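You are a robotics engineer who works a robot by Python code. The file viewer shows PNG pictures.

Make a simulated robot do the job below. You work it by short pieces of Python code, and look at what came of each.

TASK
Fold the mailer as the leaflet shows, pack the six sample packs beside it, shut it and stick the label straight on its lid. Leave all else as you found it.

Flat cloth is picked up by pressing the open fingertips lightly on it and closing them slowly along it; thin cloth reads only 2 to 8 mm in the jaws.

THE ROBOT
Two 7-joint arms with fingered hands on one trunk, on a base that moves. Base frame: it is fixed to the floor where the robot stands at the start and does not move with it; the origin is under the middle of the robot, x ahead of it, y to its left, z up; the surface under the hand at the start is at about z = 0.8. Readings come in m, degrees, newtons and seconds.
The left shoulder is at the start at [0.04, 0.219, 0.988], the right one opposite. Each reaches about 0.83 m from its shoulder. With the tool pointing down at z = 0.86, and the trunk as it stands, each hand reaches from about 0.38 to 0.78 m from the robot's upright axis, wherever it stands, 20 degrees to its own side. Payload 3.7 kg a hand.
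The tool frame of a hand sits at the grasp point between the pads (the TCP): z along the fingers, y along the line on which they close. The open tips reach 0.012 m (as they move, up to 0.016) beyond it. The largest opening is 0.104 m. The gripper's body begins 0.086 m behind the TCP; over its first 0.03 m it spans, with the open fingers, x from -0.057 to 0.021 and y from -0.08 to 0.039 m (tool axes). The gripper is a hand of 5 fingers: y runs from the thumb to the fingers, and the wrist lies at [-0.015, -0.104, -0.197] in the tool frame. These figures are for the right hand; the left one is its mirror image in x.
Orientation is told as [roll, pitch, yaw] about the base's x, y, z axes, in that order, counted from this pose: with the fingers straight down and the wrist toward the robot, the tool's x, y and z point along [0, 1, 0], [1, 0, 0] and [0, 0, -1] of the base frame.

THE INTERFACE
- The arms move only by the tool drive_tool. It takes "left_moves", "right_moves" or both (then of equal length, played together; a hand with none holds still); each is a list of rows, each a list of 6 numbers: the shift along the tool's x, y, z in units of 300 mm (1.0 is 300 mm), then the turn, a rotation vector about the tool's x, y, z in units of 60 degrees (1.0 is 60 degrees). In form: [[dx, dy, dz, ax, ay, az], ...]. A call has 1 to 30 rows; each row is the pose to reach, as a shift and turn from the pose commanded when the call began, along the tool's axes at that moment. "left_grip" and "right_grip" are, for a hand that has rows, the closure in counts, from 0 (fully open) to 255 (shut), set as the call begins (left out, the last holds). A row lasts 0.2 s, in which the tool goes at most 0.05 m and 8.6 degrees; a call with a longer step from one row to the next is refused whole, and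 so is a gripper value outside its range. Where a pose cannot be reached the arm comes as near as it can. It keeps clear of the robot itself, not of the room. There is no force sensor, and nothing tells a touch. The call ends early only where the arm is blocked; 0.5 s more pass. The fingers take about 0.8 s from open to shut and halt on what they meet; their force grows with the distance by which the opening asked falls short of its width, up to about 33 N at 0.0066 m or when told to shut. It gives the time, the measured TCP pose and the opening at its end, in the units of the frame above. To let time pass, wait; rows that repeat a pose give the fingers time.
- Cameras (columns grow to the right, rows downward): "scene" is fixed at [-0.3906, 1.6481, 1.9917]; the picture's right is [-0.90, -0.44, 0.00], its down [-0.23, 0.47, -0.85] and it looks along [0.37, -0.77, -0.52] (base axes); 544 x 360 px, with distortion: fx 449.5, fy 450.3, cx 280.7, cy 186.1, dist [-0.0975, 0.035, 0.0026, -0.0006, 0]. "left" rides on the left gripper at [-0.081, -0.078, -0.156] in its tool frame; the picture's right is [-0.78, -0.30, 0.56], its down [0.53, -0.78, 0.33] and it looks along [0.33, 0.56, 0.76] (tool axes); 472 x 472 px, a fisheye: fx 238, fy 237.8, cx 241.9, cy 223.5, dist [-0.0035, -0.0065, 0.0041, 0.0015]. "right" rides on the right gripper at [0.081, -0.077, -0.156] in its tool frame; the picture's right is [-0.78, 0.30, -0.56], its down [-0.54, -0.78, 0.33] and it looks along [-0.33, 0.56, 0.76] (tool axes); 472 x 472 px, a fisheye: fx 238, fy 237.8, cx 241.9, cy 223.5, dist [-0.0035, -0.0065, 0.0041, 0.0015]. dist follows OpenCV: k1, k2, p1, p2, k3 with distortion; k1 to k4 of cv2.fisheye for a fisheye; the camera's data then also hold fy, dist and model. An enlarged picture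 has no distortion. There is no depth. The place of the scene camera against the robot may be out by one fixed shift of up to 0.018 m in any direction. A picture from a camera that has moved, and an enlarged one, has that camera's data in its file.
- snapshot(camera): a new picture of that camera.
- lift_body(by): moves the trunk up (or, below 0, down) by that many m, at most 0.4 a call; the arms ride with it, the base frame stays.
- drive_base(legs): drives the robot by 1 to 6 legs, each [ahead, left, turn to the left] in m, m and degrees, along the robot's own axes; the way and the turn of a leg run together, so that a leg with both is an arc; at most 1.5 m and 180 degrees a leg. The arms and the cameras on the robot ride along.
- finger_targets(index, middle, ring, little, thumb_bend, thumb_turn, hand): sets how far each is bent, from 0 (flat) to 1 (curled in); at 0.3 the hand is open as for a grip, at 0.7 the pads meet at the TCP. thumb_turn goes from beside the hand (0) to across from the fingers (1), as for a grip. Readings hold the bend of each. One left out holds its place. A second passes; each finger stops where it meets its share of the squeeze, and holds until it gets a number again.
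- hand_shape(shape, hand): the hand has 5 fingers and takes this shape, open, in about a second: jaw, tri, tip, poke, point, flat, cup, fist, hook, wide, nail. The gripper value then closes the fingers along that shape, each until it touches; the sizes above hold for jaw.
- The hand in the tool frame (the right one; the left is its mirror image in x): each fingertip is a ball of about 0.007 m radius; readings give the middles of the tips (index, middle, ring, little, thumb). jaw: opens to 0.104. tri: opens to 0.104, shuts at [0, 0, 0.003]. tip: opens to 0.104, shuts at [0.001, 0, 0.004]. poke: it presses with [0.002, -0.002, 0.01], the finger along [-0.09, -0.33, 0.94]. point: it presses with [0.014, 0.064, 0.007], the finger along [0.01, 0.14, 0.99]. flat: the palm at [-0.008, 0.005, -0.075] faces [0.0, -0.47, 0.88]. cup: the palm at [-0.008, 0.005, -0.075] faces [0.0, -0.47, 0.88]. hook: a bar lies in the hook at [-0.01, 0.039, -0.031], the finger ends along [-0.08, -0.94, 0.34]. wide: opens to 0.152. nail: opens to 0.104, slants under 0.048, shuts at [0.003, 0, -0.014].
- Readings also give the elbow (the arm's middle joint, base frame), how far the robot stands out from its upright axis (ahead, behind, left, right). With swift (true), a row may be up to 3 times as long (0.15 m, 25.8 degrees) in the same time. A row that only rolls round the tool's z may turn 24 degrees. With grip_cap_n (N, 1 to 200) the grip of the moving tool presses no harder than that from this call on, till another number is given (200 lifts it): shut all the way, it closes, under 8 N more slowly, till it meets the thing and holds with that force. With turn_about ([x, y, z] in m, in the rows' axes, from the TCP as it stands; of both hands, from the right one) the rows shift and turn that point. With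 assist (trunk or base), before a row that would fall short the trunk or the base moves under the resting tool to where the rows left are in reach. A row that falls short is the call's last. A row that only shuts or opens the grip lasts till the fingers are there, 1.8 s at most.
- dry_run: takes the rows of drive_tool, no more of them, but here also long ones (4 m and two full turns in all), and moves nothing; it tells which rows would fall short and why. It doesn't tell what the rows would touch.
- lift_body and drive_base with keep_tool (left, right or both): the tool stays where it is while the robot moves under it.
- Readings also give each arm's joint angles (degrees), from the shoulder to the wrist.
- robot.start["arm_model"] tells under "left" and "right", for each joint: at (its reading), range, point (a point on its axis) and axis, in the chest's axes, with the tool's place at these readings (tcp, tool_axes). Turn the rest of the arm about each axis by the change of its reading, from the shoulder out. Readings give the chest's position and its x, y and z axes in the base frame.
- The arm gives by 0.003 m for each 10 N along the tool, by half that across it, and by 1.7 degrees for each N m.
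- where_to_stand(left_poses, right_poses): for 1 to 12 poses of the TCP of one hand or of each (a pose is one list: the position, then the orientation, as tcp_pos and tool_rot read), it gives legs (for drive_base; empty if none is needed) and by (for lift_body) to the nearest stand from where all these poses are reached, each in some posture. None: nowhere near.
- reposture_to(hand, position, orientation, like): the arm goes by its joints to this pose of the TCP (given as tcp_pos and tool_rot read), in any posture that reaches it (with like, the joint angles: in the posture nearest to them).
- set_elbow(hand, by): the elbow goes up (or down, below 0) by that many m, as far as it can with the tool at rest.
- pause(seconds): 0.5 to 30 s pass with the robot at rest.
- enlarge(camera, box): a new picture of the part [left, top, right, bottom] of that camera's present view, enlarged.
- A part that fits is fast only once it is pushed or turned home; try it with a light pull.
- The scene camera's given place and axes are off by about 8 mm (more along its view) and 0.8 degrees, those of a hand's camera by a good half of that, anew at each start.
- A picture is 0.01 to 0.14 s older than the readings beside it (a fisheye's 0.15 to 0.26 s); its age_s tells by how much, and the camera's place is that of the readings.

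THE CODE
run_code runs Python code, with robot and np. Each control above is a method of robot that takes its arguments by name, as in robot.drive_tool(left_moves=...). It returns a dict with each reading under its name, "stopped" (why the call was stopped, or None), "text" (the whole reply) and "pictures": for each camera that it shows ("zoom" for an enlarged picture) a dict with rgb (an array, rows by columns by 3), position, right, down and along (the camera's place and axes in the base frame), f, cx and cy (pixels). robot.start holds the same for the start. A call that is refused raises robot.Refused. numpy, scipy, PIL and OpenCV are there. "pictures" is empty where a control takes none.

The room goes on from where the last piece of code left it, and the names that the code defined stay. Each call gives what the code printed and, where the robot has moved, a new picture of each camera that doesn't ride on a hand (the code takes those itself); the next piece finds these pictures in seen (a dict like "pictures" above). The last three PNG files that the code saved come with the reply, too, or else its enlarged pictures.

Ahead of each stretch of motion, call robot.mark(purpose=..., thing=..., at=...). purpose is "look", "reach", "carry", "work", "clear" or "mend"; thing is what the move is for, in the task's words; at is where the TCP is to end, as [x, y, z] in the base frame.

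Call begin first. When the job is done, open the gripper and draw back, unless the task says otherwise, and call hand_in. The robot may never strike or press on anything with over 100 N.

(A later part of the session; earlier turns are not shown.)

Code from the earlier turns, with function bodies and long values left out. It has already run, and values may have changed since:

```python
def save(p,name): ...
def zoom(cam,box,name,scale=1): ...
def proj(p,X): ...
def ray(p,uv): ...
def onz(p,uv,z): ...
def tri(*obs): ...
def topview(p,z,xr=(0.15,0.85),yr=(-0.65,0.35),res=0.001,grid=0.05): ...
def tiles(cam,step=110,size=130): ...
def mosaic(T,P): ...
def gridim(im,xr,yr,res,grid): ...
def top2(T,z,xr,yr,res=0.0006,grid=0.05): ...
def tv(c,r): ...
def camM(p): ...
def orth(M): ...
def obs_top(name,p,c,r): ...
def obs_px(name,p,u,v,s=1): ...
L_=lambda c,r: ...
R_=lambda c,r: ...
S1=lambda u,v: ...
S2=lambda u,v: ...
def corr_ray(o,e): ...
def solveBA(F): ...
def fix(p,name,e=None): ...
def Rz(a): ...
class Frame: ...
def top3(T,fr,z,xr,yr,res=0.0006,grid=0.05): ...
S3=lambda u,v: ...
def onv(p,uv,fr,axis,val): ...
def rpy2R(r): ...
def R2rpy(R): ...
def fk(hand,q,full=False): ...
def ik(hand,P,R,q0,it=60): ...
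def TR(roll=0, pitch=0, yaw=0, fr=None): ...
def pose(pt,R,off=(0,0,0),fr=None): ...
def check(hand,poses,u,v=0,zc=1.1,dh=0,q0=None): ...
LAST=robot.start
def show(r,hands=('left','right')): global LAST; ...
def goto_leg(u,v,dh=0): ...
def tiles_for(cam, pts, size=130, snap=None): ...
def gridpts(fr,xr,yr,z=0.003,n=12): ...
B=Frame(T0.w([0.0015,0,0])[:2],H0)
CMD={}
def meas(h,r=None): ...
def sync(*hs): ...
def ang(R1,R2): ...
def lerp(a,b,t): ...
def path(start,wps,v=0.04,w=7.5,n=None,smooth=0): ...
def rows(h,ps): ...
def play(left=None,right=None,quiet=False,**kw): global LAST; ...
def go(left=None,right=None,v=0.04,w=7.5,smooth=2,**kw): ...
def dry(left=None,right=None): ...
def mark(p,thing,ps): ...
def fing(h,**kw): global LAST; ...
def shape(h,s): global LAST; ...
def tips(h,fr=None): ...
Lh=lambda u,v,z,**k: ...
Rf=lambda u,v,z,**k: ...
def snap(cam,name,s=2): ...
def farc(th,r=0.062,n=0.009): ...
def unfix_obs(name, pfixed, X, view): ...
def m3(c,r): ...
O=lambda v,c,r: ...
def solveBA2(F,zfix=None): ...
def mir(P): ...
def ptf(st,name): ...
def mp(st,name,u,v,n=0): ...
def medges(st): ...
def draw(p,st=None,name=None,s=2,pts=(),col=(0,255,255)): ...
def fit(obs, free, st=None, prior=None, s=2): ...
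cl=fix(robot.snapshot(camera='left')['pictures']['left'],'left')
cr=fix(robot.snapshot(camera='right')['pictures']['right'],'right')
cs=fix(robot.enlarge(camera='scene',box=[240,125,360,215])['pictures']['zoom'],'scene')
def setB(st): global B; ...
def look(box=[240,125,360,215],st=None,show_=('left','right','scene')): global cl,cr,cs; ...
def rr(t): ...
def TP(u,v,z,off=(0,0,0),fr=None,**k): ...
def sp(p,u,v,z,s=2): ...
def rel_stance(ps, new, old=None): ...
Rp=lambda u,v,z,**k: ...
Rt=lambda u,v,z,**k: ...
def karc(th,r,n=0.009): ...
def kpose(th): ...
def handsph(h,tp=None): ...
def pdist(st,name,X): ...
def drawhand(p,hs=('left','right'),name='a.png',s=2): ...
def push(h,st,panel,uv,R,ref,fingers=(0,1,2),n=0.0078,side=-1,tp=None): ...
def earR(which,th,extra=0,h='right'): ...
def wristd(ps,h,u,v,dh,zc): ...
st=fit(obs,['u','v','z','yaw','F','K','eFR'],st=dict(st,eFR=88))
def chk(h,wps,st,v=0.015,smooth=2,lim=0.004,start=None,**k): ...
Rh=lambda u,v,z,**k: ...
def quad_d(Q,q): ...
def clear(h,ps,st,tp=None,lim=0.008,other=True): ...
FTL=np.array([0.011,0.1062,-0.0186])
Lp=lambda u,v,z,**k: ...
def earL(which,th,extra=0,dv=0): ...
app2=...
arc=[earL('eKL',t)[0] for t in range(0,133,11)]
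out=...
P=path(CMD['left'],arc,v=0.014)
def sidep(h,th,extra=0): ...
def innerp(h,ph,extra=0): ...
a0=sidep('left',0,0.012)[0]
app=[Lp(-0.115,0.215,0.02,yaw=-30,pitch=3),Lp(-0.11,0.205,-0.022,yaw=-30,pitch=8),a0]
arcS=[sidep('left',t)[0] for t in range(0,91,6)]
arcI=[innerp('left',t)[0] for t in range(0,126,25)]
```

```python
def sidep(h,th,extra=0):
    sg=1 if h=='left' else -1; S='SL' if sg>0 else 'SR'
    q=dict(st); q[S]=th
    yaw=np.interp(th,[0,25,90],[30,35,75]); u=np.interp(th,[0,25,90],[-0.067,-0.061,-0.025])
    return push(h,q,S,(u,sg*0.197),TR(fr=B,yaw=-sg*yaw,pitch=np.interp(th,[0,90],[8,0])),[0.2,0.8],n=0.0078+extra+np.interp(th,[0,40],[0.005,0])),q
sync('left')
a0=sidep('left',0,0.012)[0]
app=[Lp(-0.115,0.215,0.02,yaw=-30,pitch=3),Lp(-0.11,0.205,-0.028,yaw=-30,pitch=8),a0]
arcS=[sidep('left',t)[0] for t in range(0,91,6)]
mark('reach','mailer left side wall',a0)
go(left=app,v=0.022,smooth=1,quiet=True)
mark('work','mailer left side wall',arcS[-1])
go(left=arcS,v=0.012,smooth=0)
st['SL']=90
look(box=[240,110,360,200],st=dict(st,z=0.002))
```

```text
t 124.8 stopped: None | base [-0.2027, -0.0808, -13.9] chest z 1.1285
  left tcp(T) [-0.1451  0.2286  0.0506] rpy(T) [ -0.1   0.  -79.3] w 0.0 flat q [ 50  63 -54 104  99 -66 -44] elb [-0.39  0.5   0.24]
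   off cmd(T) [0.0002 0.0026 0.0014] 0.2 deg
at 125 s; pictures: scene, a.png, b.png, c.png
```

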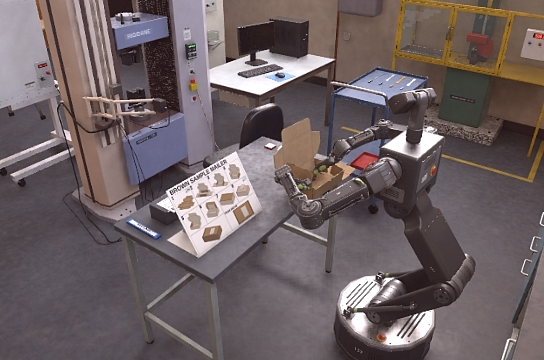

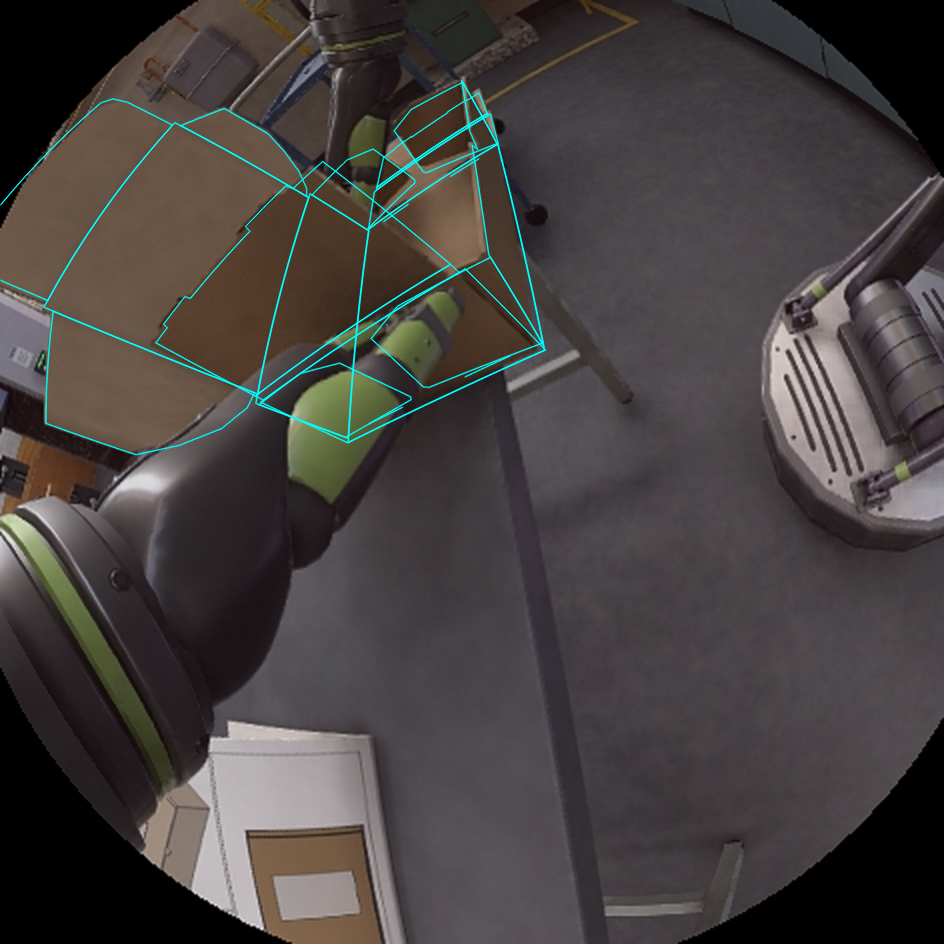

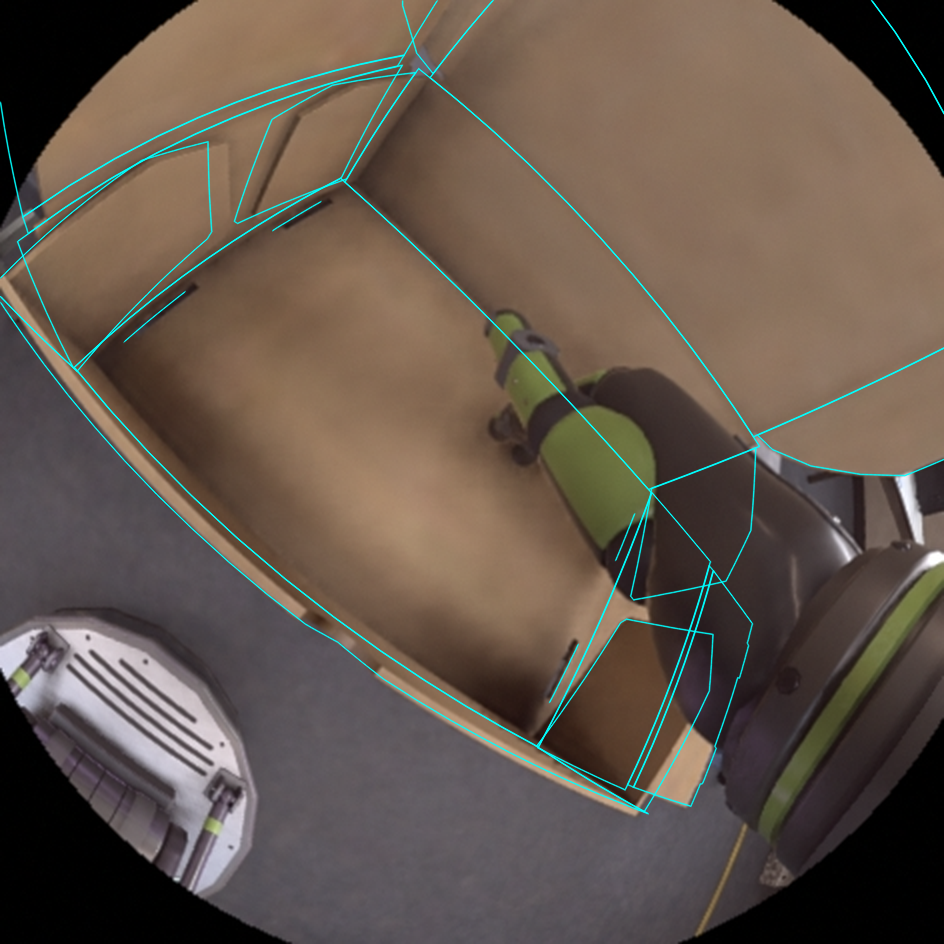

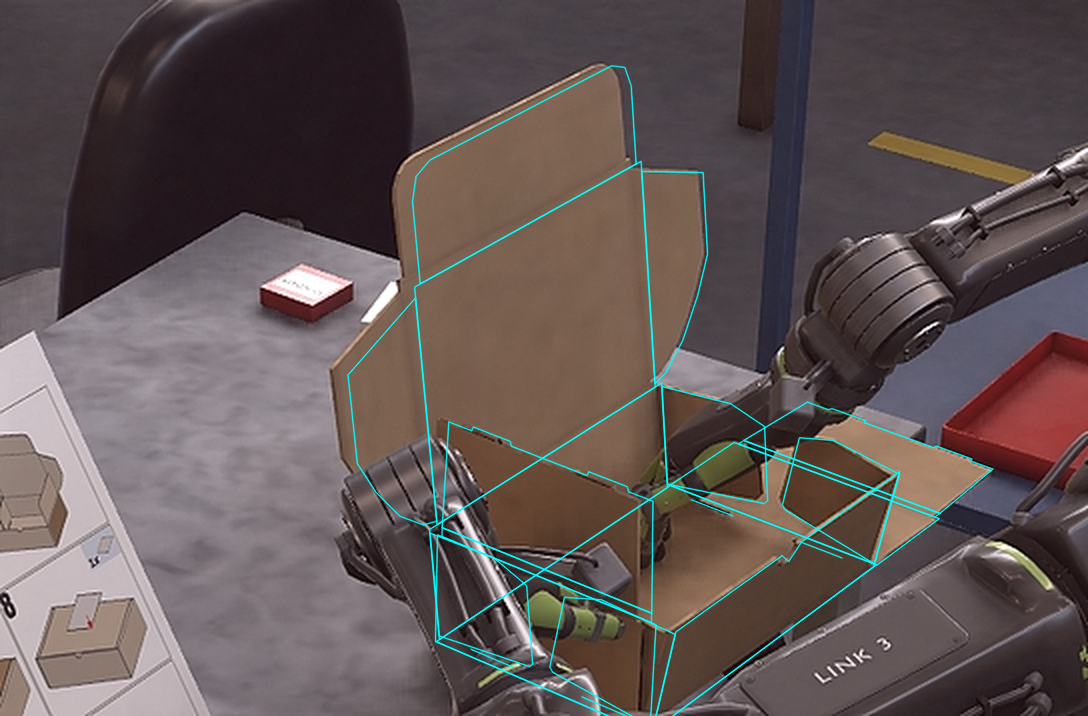

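```python
obs=[(cr,(330,201),'base',0.06,0.122),(cr,(286,226),'base',0.0263,0.122),(cr,(196,286),'base',-0.0263,0.122),(cr,(576,641),'base',-0.0263,-0.122),(cr,(303,612),'F',-0.159,0.011),(cr,(379,672),'F',-0.159,-0.011),(cr,(639,811),'F',-0.159,-0.1255),
(cs,(440,419),'IL',0.0755,0.289),(cs,(637,488),'IL',-0.0755,0.289),(cs,(331,368),'flL',0.288,0.186),(cs,(700,170),'flR',0.288,-0.186),(cs,(990,468),'IR',-0.0755,-0.289),(cs,(897,472),'F',-0.159,-0.1255),(cs,(665,632),'F',-0.159,0.1255),
(cl,(315,166),'IL',-0.0755,0.289),(cl,(44,423),'flL',0.288,0.186),(cl,(484,257),'F',-0.159,0.1255)]
st=fit(obs,['u','v','z','yaw','F','K','SL','PL'],st=st); st['z']=0; setB(st); print(tips('left'))
```

```text
{'u': '-0.0991+-0.0005', 'v': '-0.0151+-0.0004', 'z': '0.0018+-0.0004', 'yaw': '-5.1+-0.1', 'F': '78.2+-0.4', 'K': '82.0+-0.3', 'SL': '90.5+-18.2', 'PL': '0.0+-35.6'}
res mm [2.  1.1 1.9 2.2 0.3 0.8 1.9 2.2 6.1 2.3 1.  1.8 1.4 2.  3.1 2.3 2.1]
[[-0.0524  0.1415  0.0757]
 [-0.0295  0.1417  0.067 ]
 [-0.0091  0.1531  0.0738]
 [ 0.0056  0.1818  0.0866]
 [-0.0905  0.1731  0.0973]]
at 125 s; pictures: none, as the robot has not moved
```

```python
st['SL']=90; st['PL']=0
arcI=[innerp('left',t)[0] for t in range(0,126,12)]+[innerp('left',128)[0]]
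mark('work','mailer left inner wall',arcI[-1])
first=(arcI[0][0]+B.R@np.array([0,0.002,0]),arcI[0][1])
go(left=[first],v=0.02,quiet=True)
go(left=arcI[1:],v=0.012,smooth=0)
look(box=[240,110,360,200],st=dict(st,z=0.002,PL=64,IL=64))
```

```text
t 128.9 stopped: None | base [-0.2028, -0.0807, -13.9] chest z 1.1313
  left tcp(T) [-0.1085  0.1609  0.093 ] rpy(T) [  0.7  21.7 -89.9] w 0.0 flat q [ 71  39 -66  93  84 -90 -36] elb [-0.28  0.4   0.25]
   off cmd(T) [-0.0011 -0.0001  0.0099] 3.4 deg
at 129 s; pictures: scene, a.png, b.png, c.png
```

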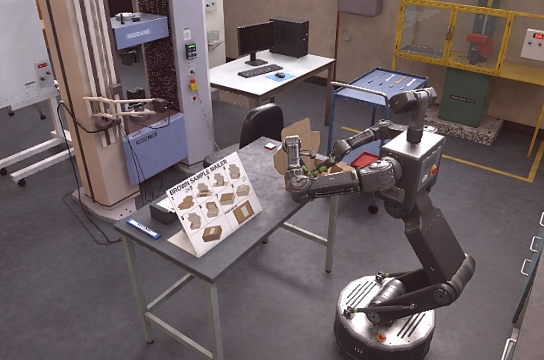

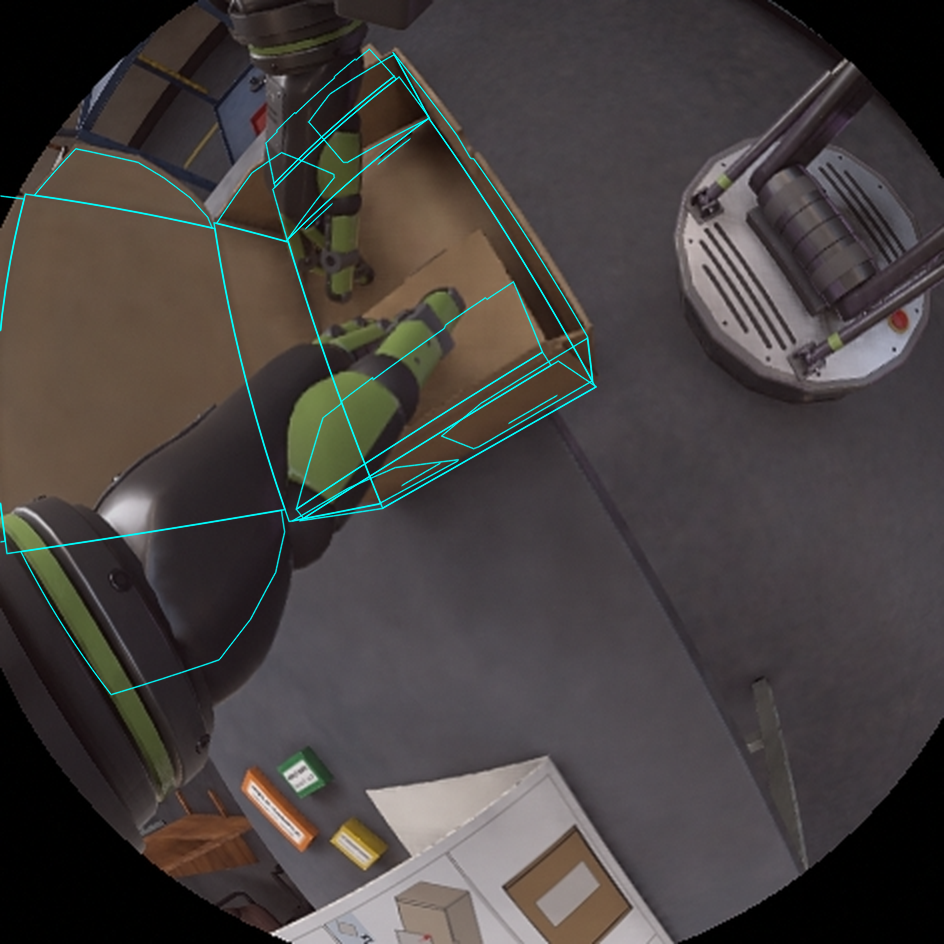

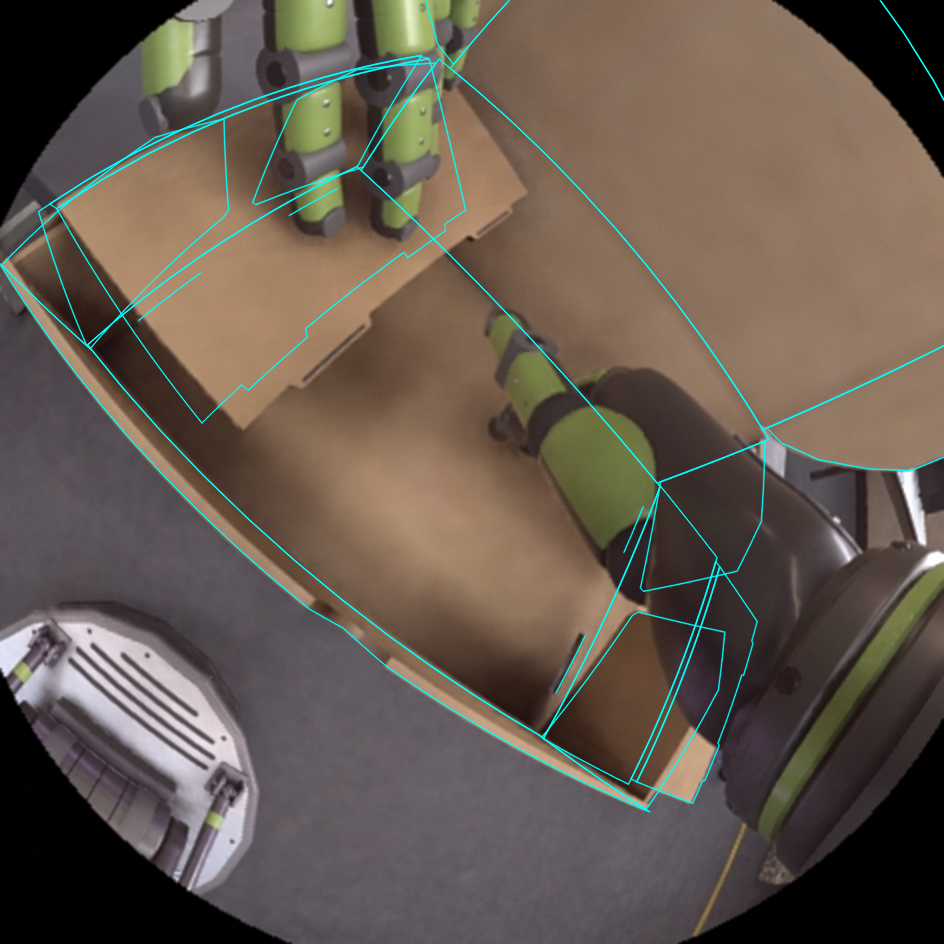

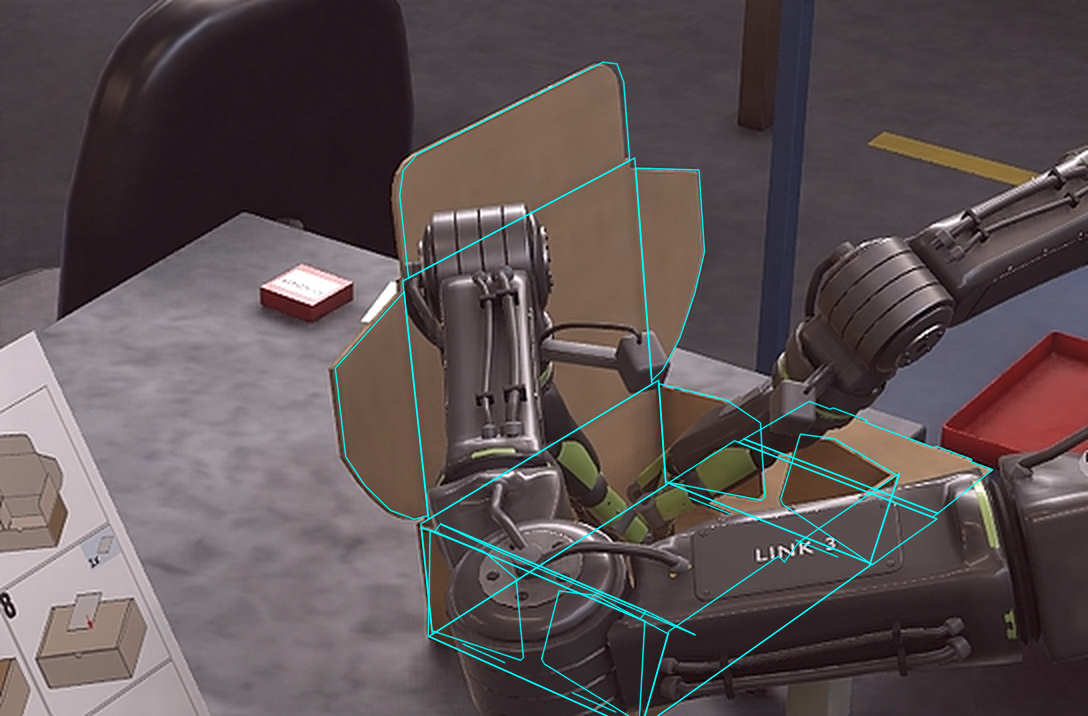

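```python
print(tips('left'),LAST['left_bend'])
z1=fix(zoom('left',[220,110,320,210],'a.png',2),'left')
z2=fix(zoom('right',[0,60,130,190],'b.png',2),'right')
z3=fix(zoom('right',[160,0,290,130],'c.png',2),'right')
```

```text
[[-0.0265  0.0759  0.0785]
 [-0.0044  0.0648  0.076 ]
 [ 0.0165  0.0778  0.0787]
 [ 0.037   0.0951  0.0993]
 [-0.0591  0.1013  0.1149]] [0.0, 0.0, 0.0, 0.0, 0.7, 0.0]
4.11 times; it has an f, cx and cy of its own (472, 472, 3)
1.00 times; it has an f, cx and cy of its own (472, 472, 3)
1.86 times; it has an f, cx and cy of its own (472, 472, 3)
at 129 s; pictures: a.png, b.png, c.png
```

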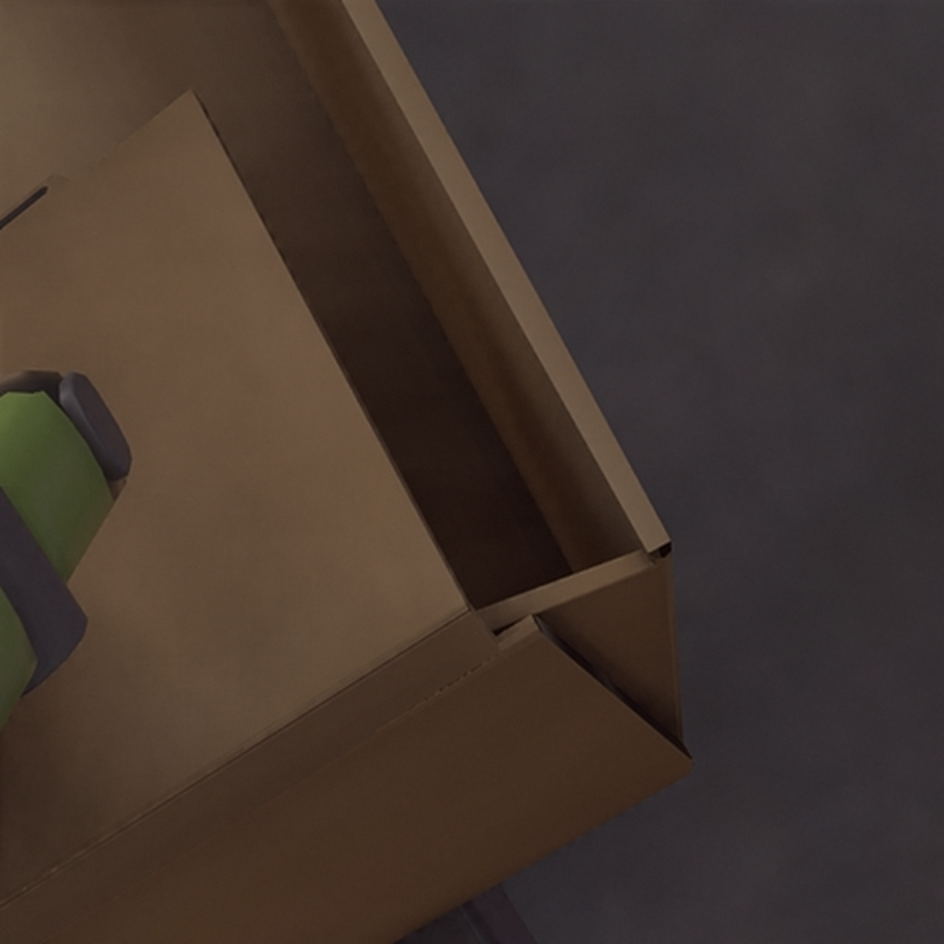

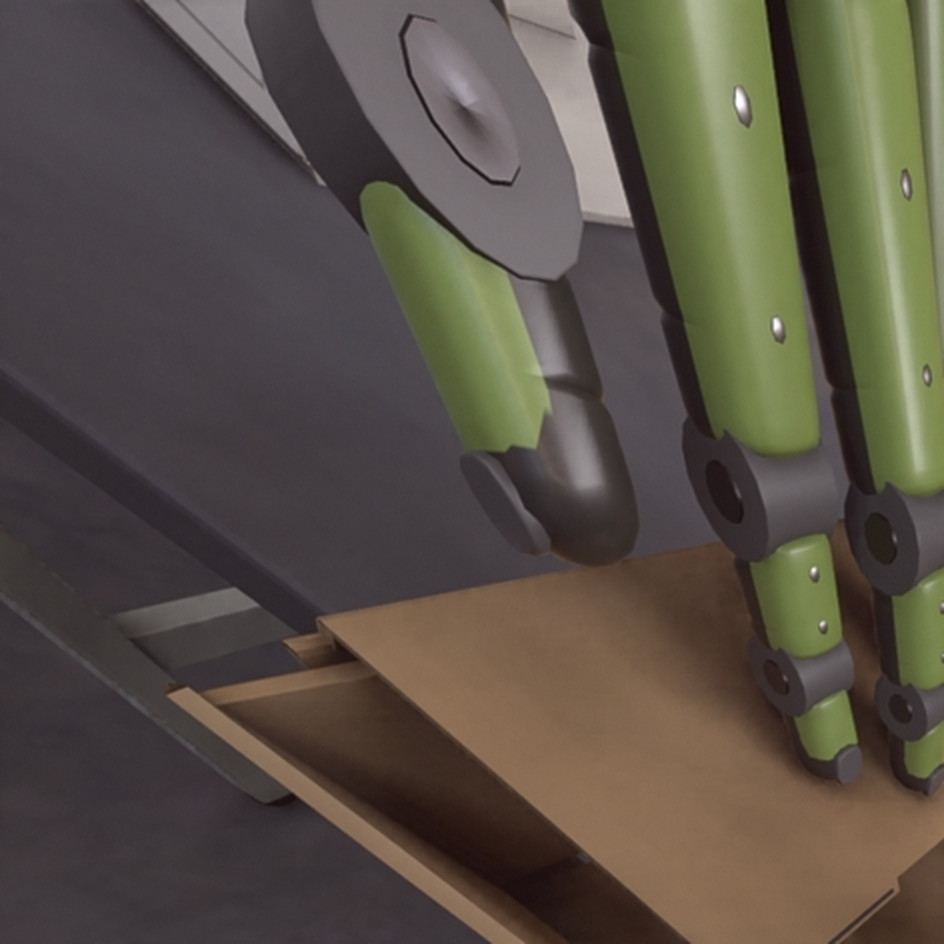

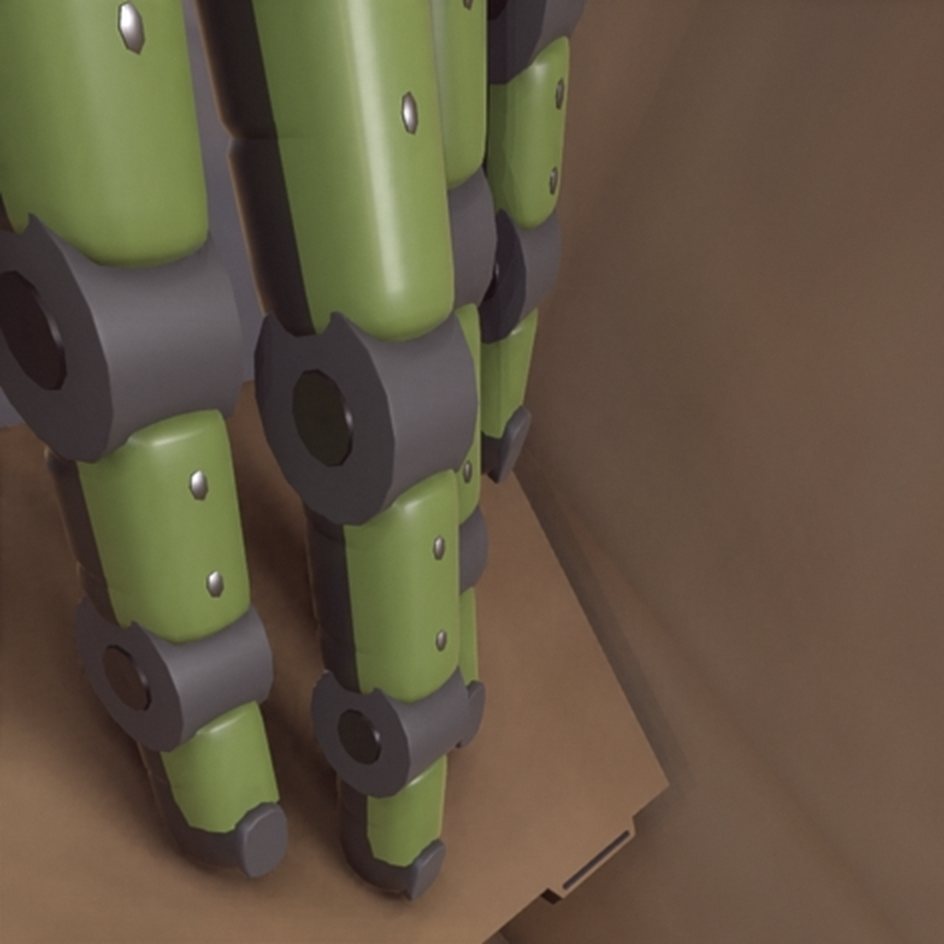

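```python
print(LAST['text'])
obs=[(cr,(243,429),'IL',-0.0755,0.289),(cr,(527,193),'IL',0.0755,0.289),(z1,(192,92),'IL',-0.0755,0.289),(z1,(470,610),'IL',-0.079,0.2135),(z1,(538,625),'SL',-0.0825,0.207),(z1,(692,762),'SL',-0.0825,0.129),(z1,(660,548),'F',-0.159,0.1255),
(z2,(320,622),'IL',-0.079,0.2135),(z2,(288,648),'SL',-0.0825,0.207),(z2,(175,690),'F',-0.159,0.1255),(z3,(668,783),'IL',0.0755,0.289),
(cr,(583,634),'base',-0.0263,-0.122),(cr,(312,601),'F',-0.159,0.011),(cr,(389,660),'F',-0.159,-0.011),(cs,(331,368),'flL',0.288,0.186),(cs,(698,169),'flR',0.288,-0.186),(cs,(990,468),'IR',-0.0755,-0.289),(cs,(896,474),'F',-0.159,-0.1255)]
q=fit(obs,['u','v','z','yaw','F','K','SL','PL','IL'],st=dict(st,PL=50,IL=55))
draw(z1,q,'a.png'); draw(z2,q,'b.png'); draw(cr,q,'c.png');
```

```text
time_s: 128.9
left_tcp_pos: [0.3022, -0.0196, 0.895]
left_tool_rot: [0.7, 21.7, -99.2]
left_width: 0.0
left_shape: flat
left_bend: [0.0, 0.0, 0.0, 0.0, 0.7, 0.0]
left_fingertips: [[-0.0101, 0.0964, -0.0229], [0.0109, 0.1095, -0.0251], [0.0329, 0.0982, -0.0233], [0.055, 0.0763, -0.0365], [-0.04, 0.0567, -0.0466]]
left_joint angles: [71.4, 39.4, -65.5, 93.0, 84.5, -90.2, -35.6]
left_elbow: [0.1738, 0.2454, 1.0567]
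right_tcp_pos: [0.2382, -0.2235, 0.8199]
right_tool_rot: [-0.4, 6.4, -3.5]
right_width: 0.0448
right_shape: fingers
right_bend: [0.3, 0.29, 0.3, 0.32, 0.33, 0.17]
right_fingertips: [[0.0059, 0.0586, 0.0029], [-0.012, 0.0616, 0.0011], [-0.0276, 0.0603, -0.0001], [-0.0466, 0.0556, -0.0176], [0.0406, 0.0563, -0.0474]]
right_joint angles: [72.7, 27.7, -89.5, 107.4, 43.9, -77.7, 73.2]
right_elbow: [0.0168, -0.4931, 1.0434]
left joints allow a turn about the tool's z of: [130.0, -200.0]
trunk travel left (down, up): [-0.367, 0.105]
robot x, y, heading: [-0.2028, -0.0807, -13.9]
stands out: [0.549, 0.365, 0.484, 0.405]
chest position: [-0.2038, -0.0753, 1.1313]
chest axes: [[0.9699, -0.2437, 0.001], [0.2437, 0.9699, -0.0013], [-0.0006, 0.0015, 1.0]]
{'u': '-0.1008+-0.0004', 'v': '-0.0148+-0.0005', 'z': '0.0017+-0.0005', 'yaw': '-4.7+-0.1', 'F': '80.1+-0.4', 'K': '81.3+-0.3', 'SL': '93.1+-0.7', 'PL': '28.7+-8.5', 'IL': '70.3+-8.3'}
res mm [1.6 0.6 2.5 1.6 2.2 2.9 2.9 2.4 1.7 1.5 0.4 1.2 1.6 1.5 2.3 2.3 1.5 1.7]
at 129 s; pictures: a.png, b.png, c.png
```

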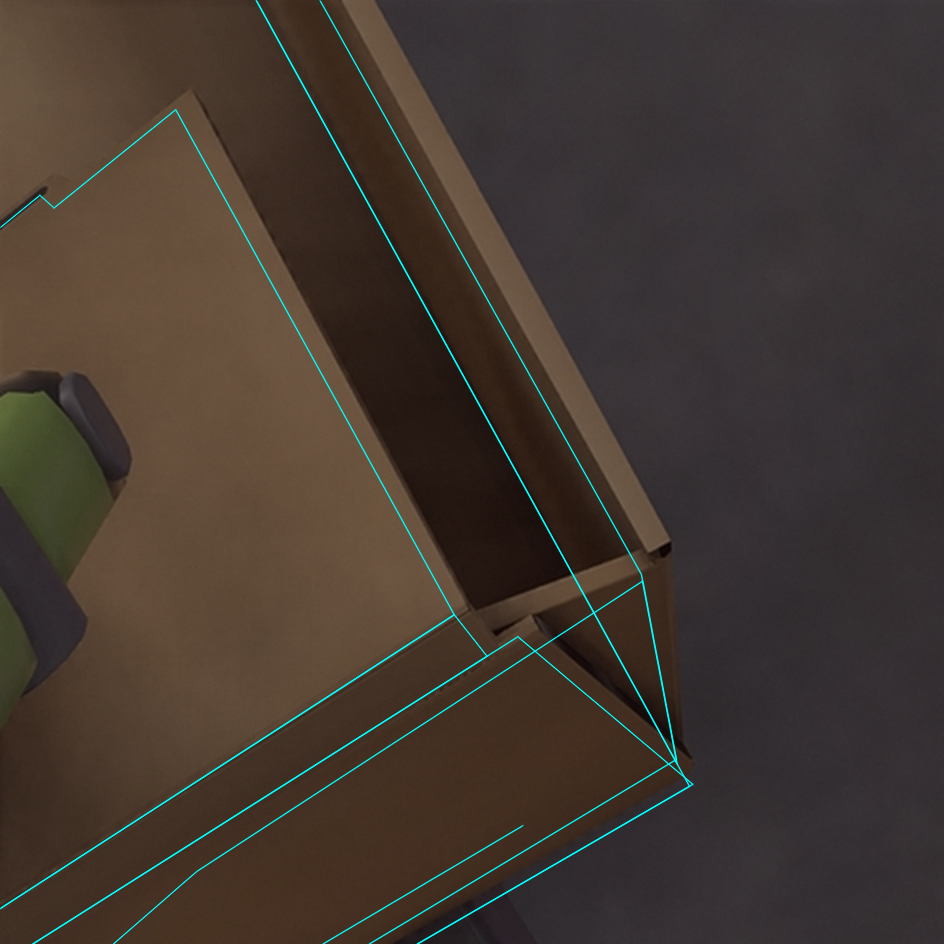

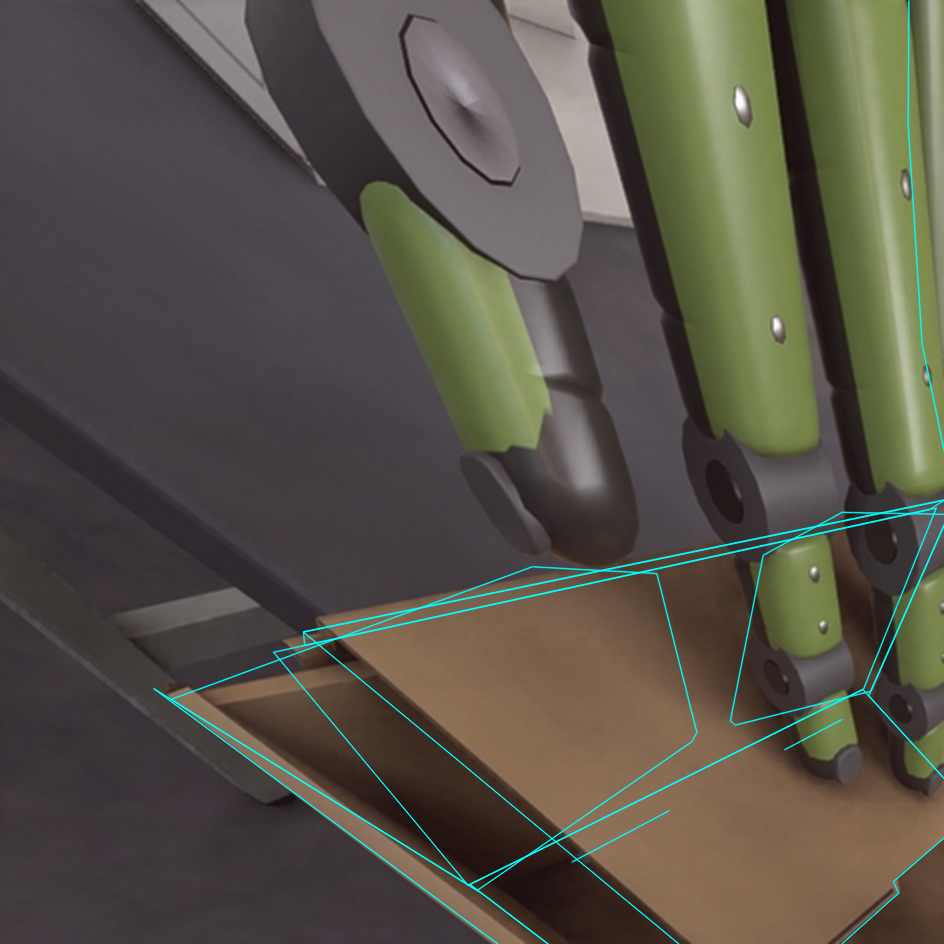

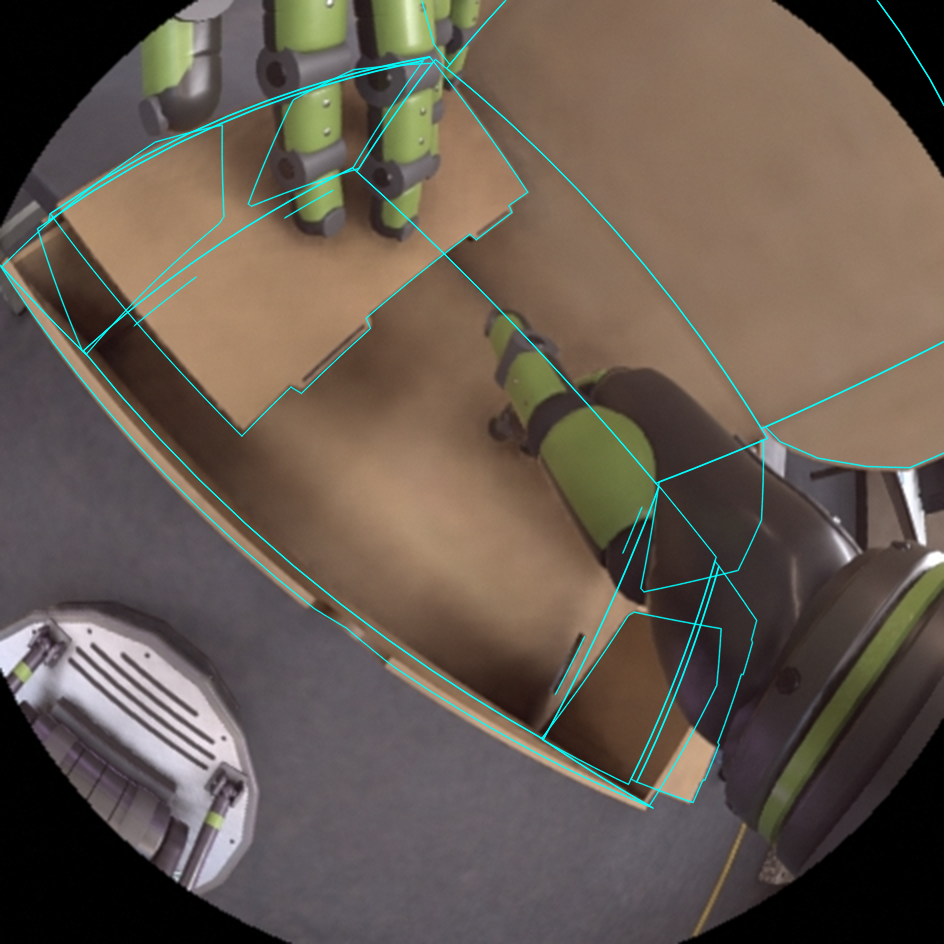

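```python
st.update(u=q['u'],v=q['v'],yaw=q['yaw'],F=80,K=81.3); setB(st)
out=[Lp(-0.005,0.07,0.09,yaw=-85,pitch=-20),Lp(-0.005,0.105,0.125,yaw=-82,pitch=-15),Lp(0.0,0.17,0.15,yaw=-75,pitch=-15),Lp(0.03,0.225,0.165,yaw=-70,pitch=-15)]
mark('mend','mailer back wall',out[-1])
go(left=out,v=0.02,smooth=1)
look(box=[240,110,360,200])
```

```text
t 131.4 stopped: None | base [-0.2027, -0.0808, -13.9] chest z 1.1313
  left tcp(T) [-0.0909  0.3078  0.1756] rpy(T) [ -0.1  15.  -75. ] w 0.0 flat q [ 74  57 -54  87  95 -96 -41] elb [-0.34  0.48  0.29]
   off cmd(T) [0.0005 0.0001 0.0011] 0.3 deg
at 131 s; pictures: scene, a.png, b.png, c.png
```

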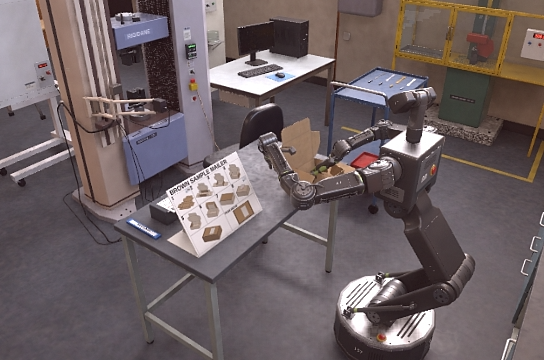

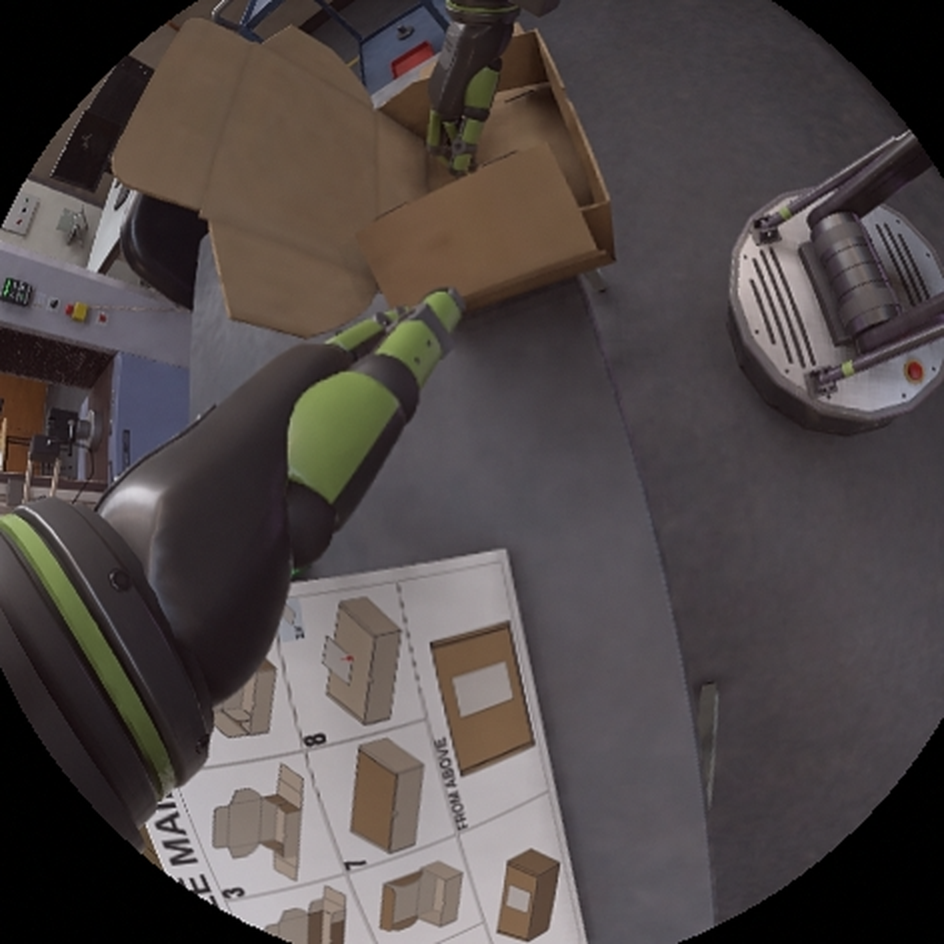

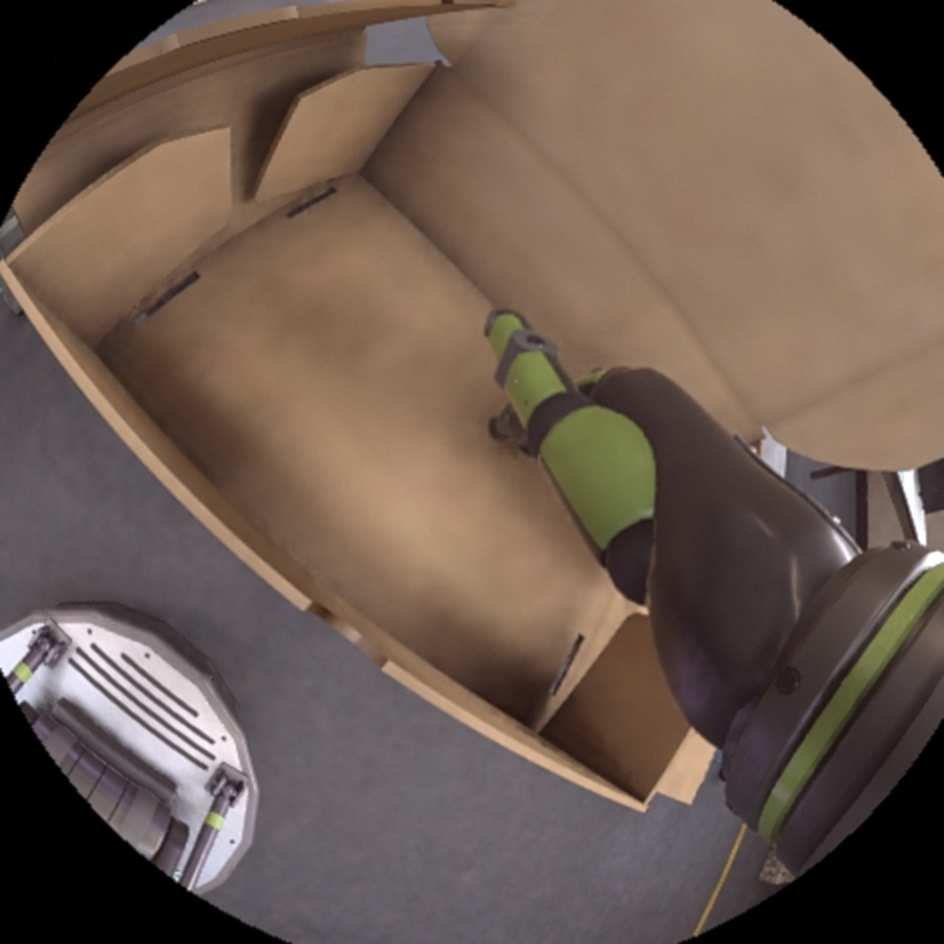

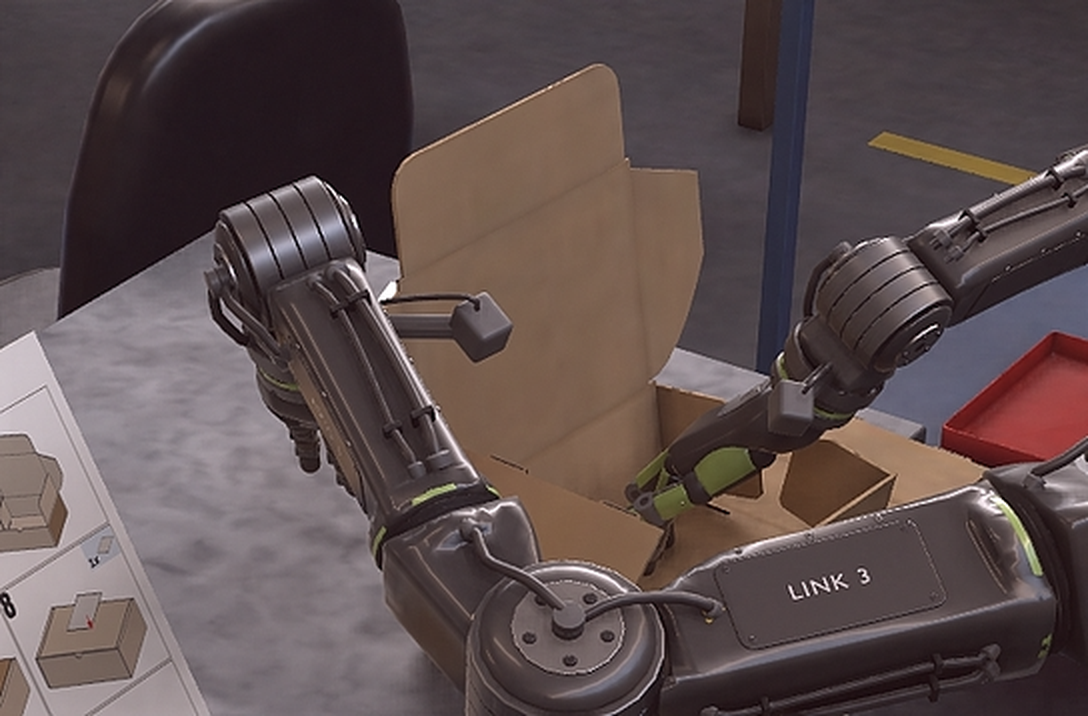

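```python
obs=[(cr,(335,189),'base',0.06,0.122),(cr,(288,215),'base',0.0263,0.122),(cr,(199,275),'base',-0.0263,0.122),(cr,(137,321),'base',-0.06,0.122),(cr,(582,636),'base',-0.0263,-0.122),(cr,(552,694),'base',-0.06,-0.122),(cr,(309,606),'F',-0.159,0.011),(cr,(386,665),'F',-0.159,-0.011),(cr,(645,808),'F',-0.159,-0.1255),
(cr,(230,127),'eFL',-0.1415,0.2026),(cr,(160,142),'eFL',-0.1535,0.178),(cr,(297,97),'eKL',0.1415,0.2026),(cr,(362,68),'eKL',0.1535,0.178),(cr,(366,30),'SL',0.0825,0.207),(cr,(512,5),'IL',0.0755,0.289),
(cl,(545,144),'IL',-0.0755,0.289),(cl,(358,234),'IL',0.0755,0.289),(cl,(597,247),'IL',-0.079,0.2135),(cl,(229,317),'flL',0.288,0.186),(cl,(294,27),'flR',0.288,-0.186),(cl,(609,203),'F',-0.159,0.1255),(cs,(697,170),'flR',0.288,-0.186),(cs,(662,527),'IL',-0.0755,0.289),(cs,(896,474),'F',-0.159,-0.1255)]
q=fit(obs,['u','v','z','yaw','F','K','SL','PL','IL','eFL','eKL'],st=dict(st,SL=65,PL=30,IL=40))
draw(cr,q,'a.png'); draw(cl,q,'b.png');
```

```text
{'u': '-0.0995+-0.0004', 'v': '-0.0143+-0.0003', 'z': '0.0026+-0.0004', 'yaw': '-5.3+-0.1', 'F': '79.4+-0.4', 'K': '82.0+-0.3', 'SL': '65.5+-0.4', 'PL': '74.0+-23.6', 'IL': '-2.8+-25.7', 'eFL': '90.2+-0.9', 'eKL': '88.2+-0.8'}
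res mm [0.4 1.4 1.  1.3 1.6 1.6 0.8 0.7 2.9 0.3 0.5 2.3 3.1 0.8 3.  1.8 3.4 3.  3.1 3.8 3.  1.7 2.1 1.4]
at 131 s; pictures: a.png, b.png
```

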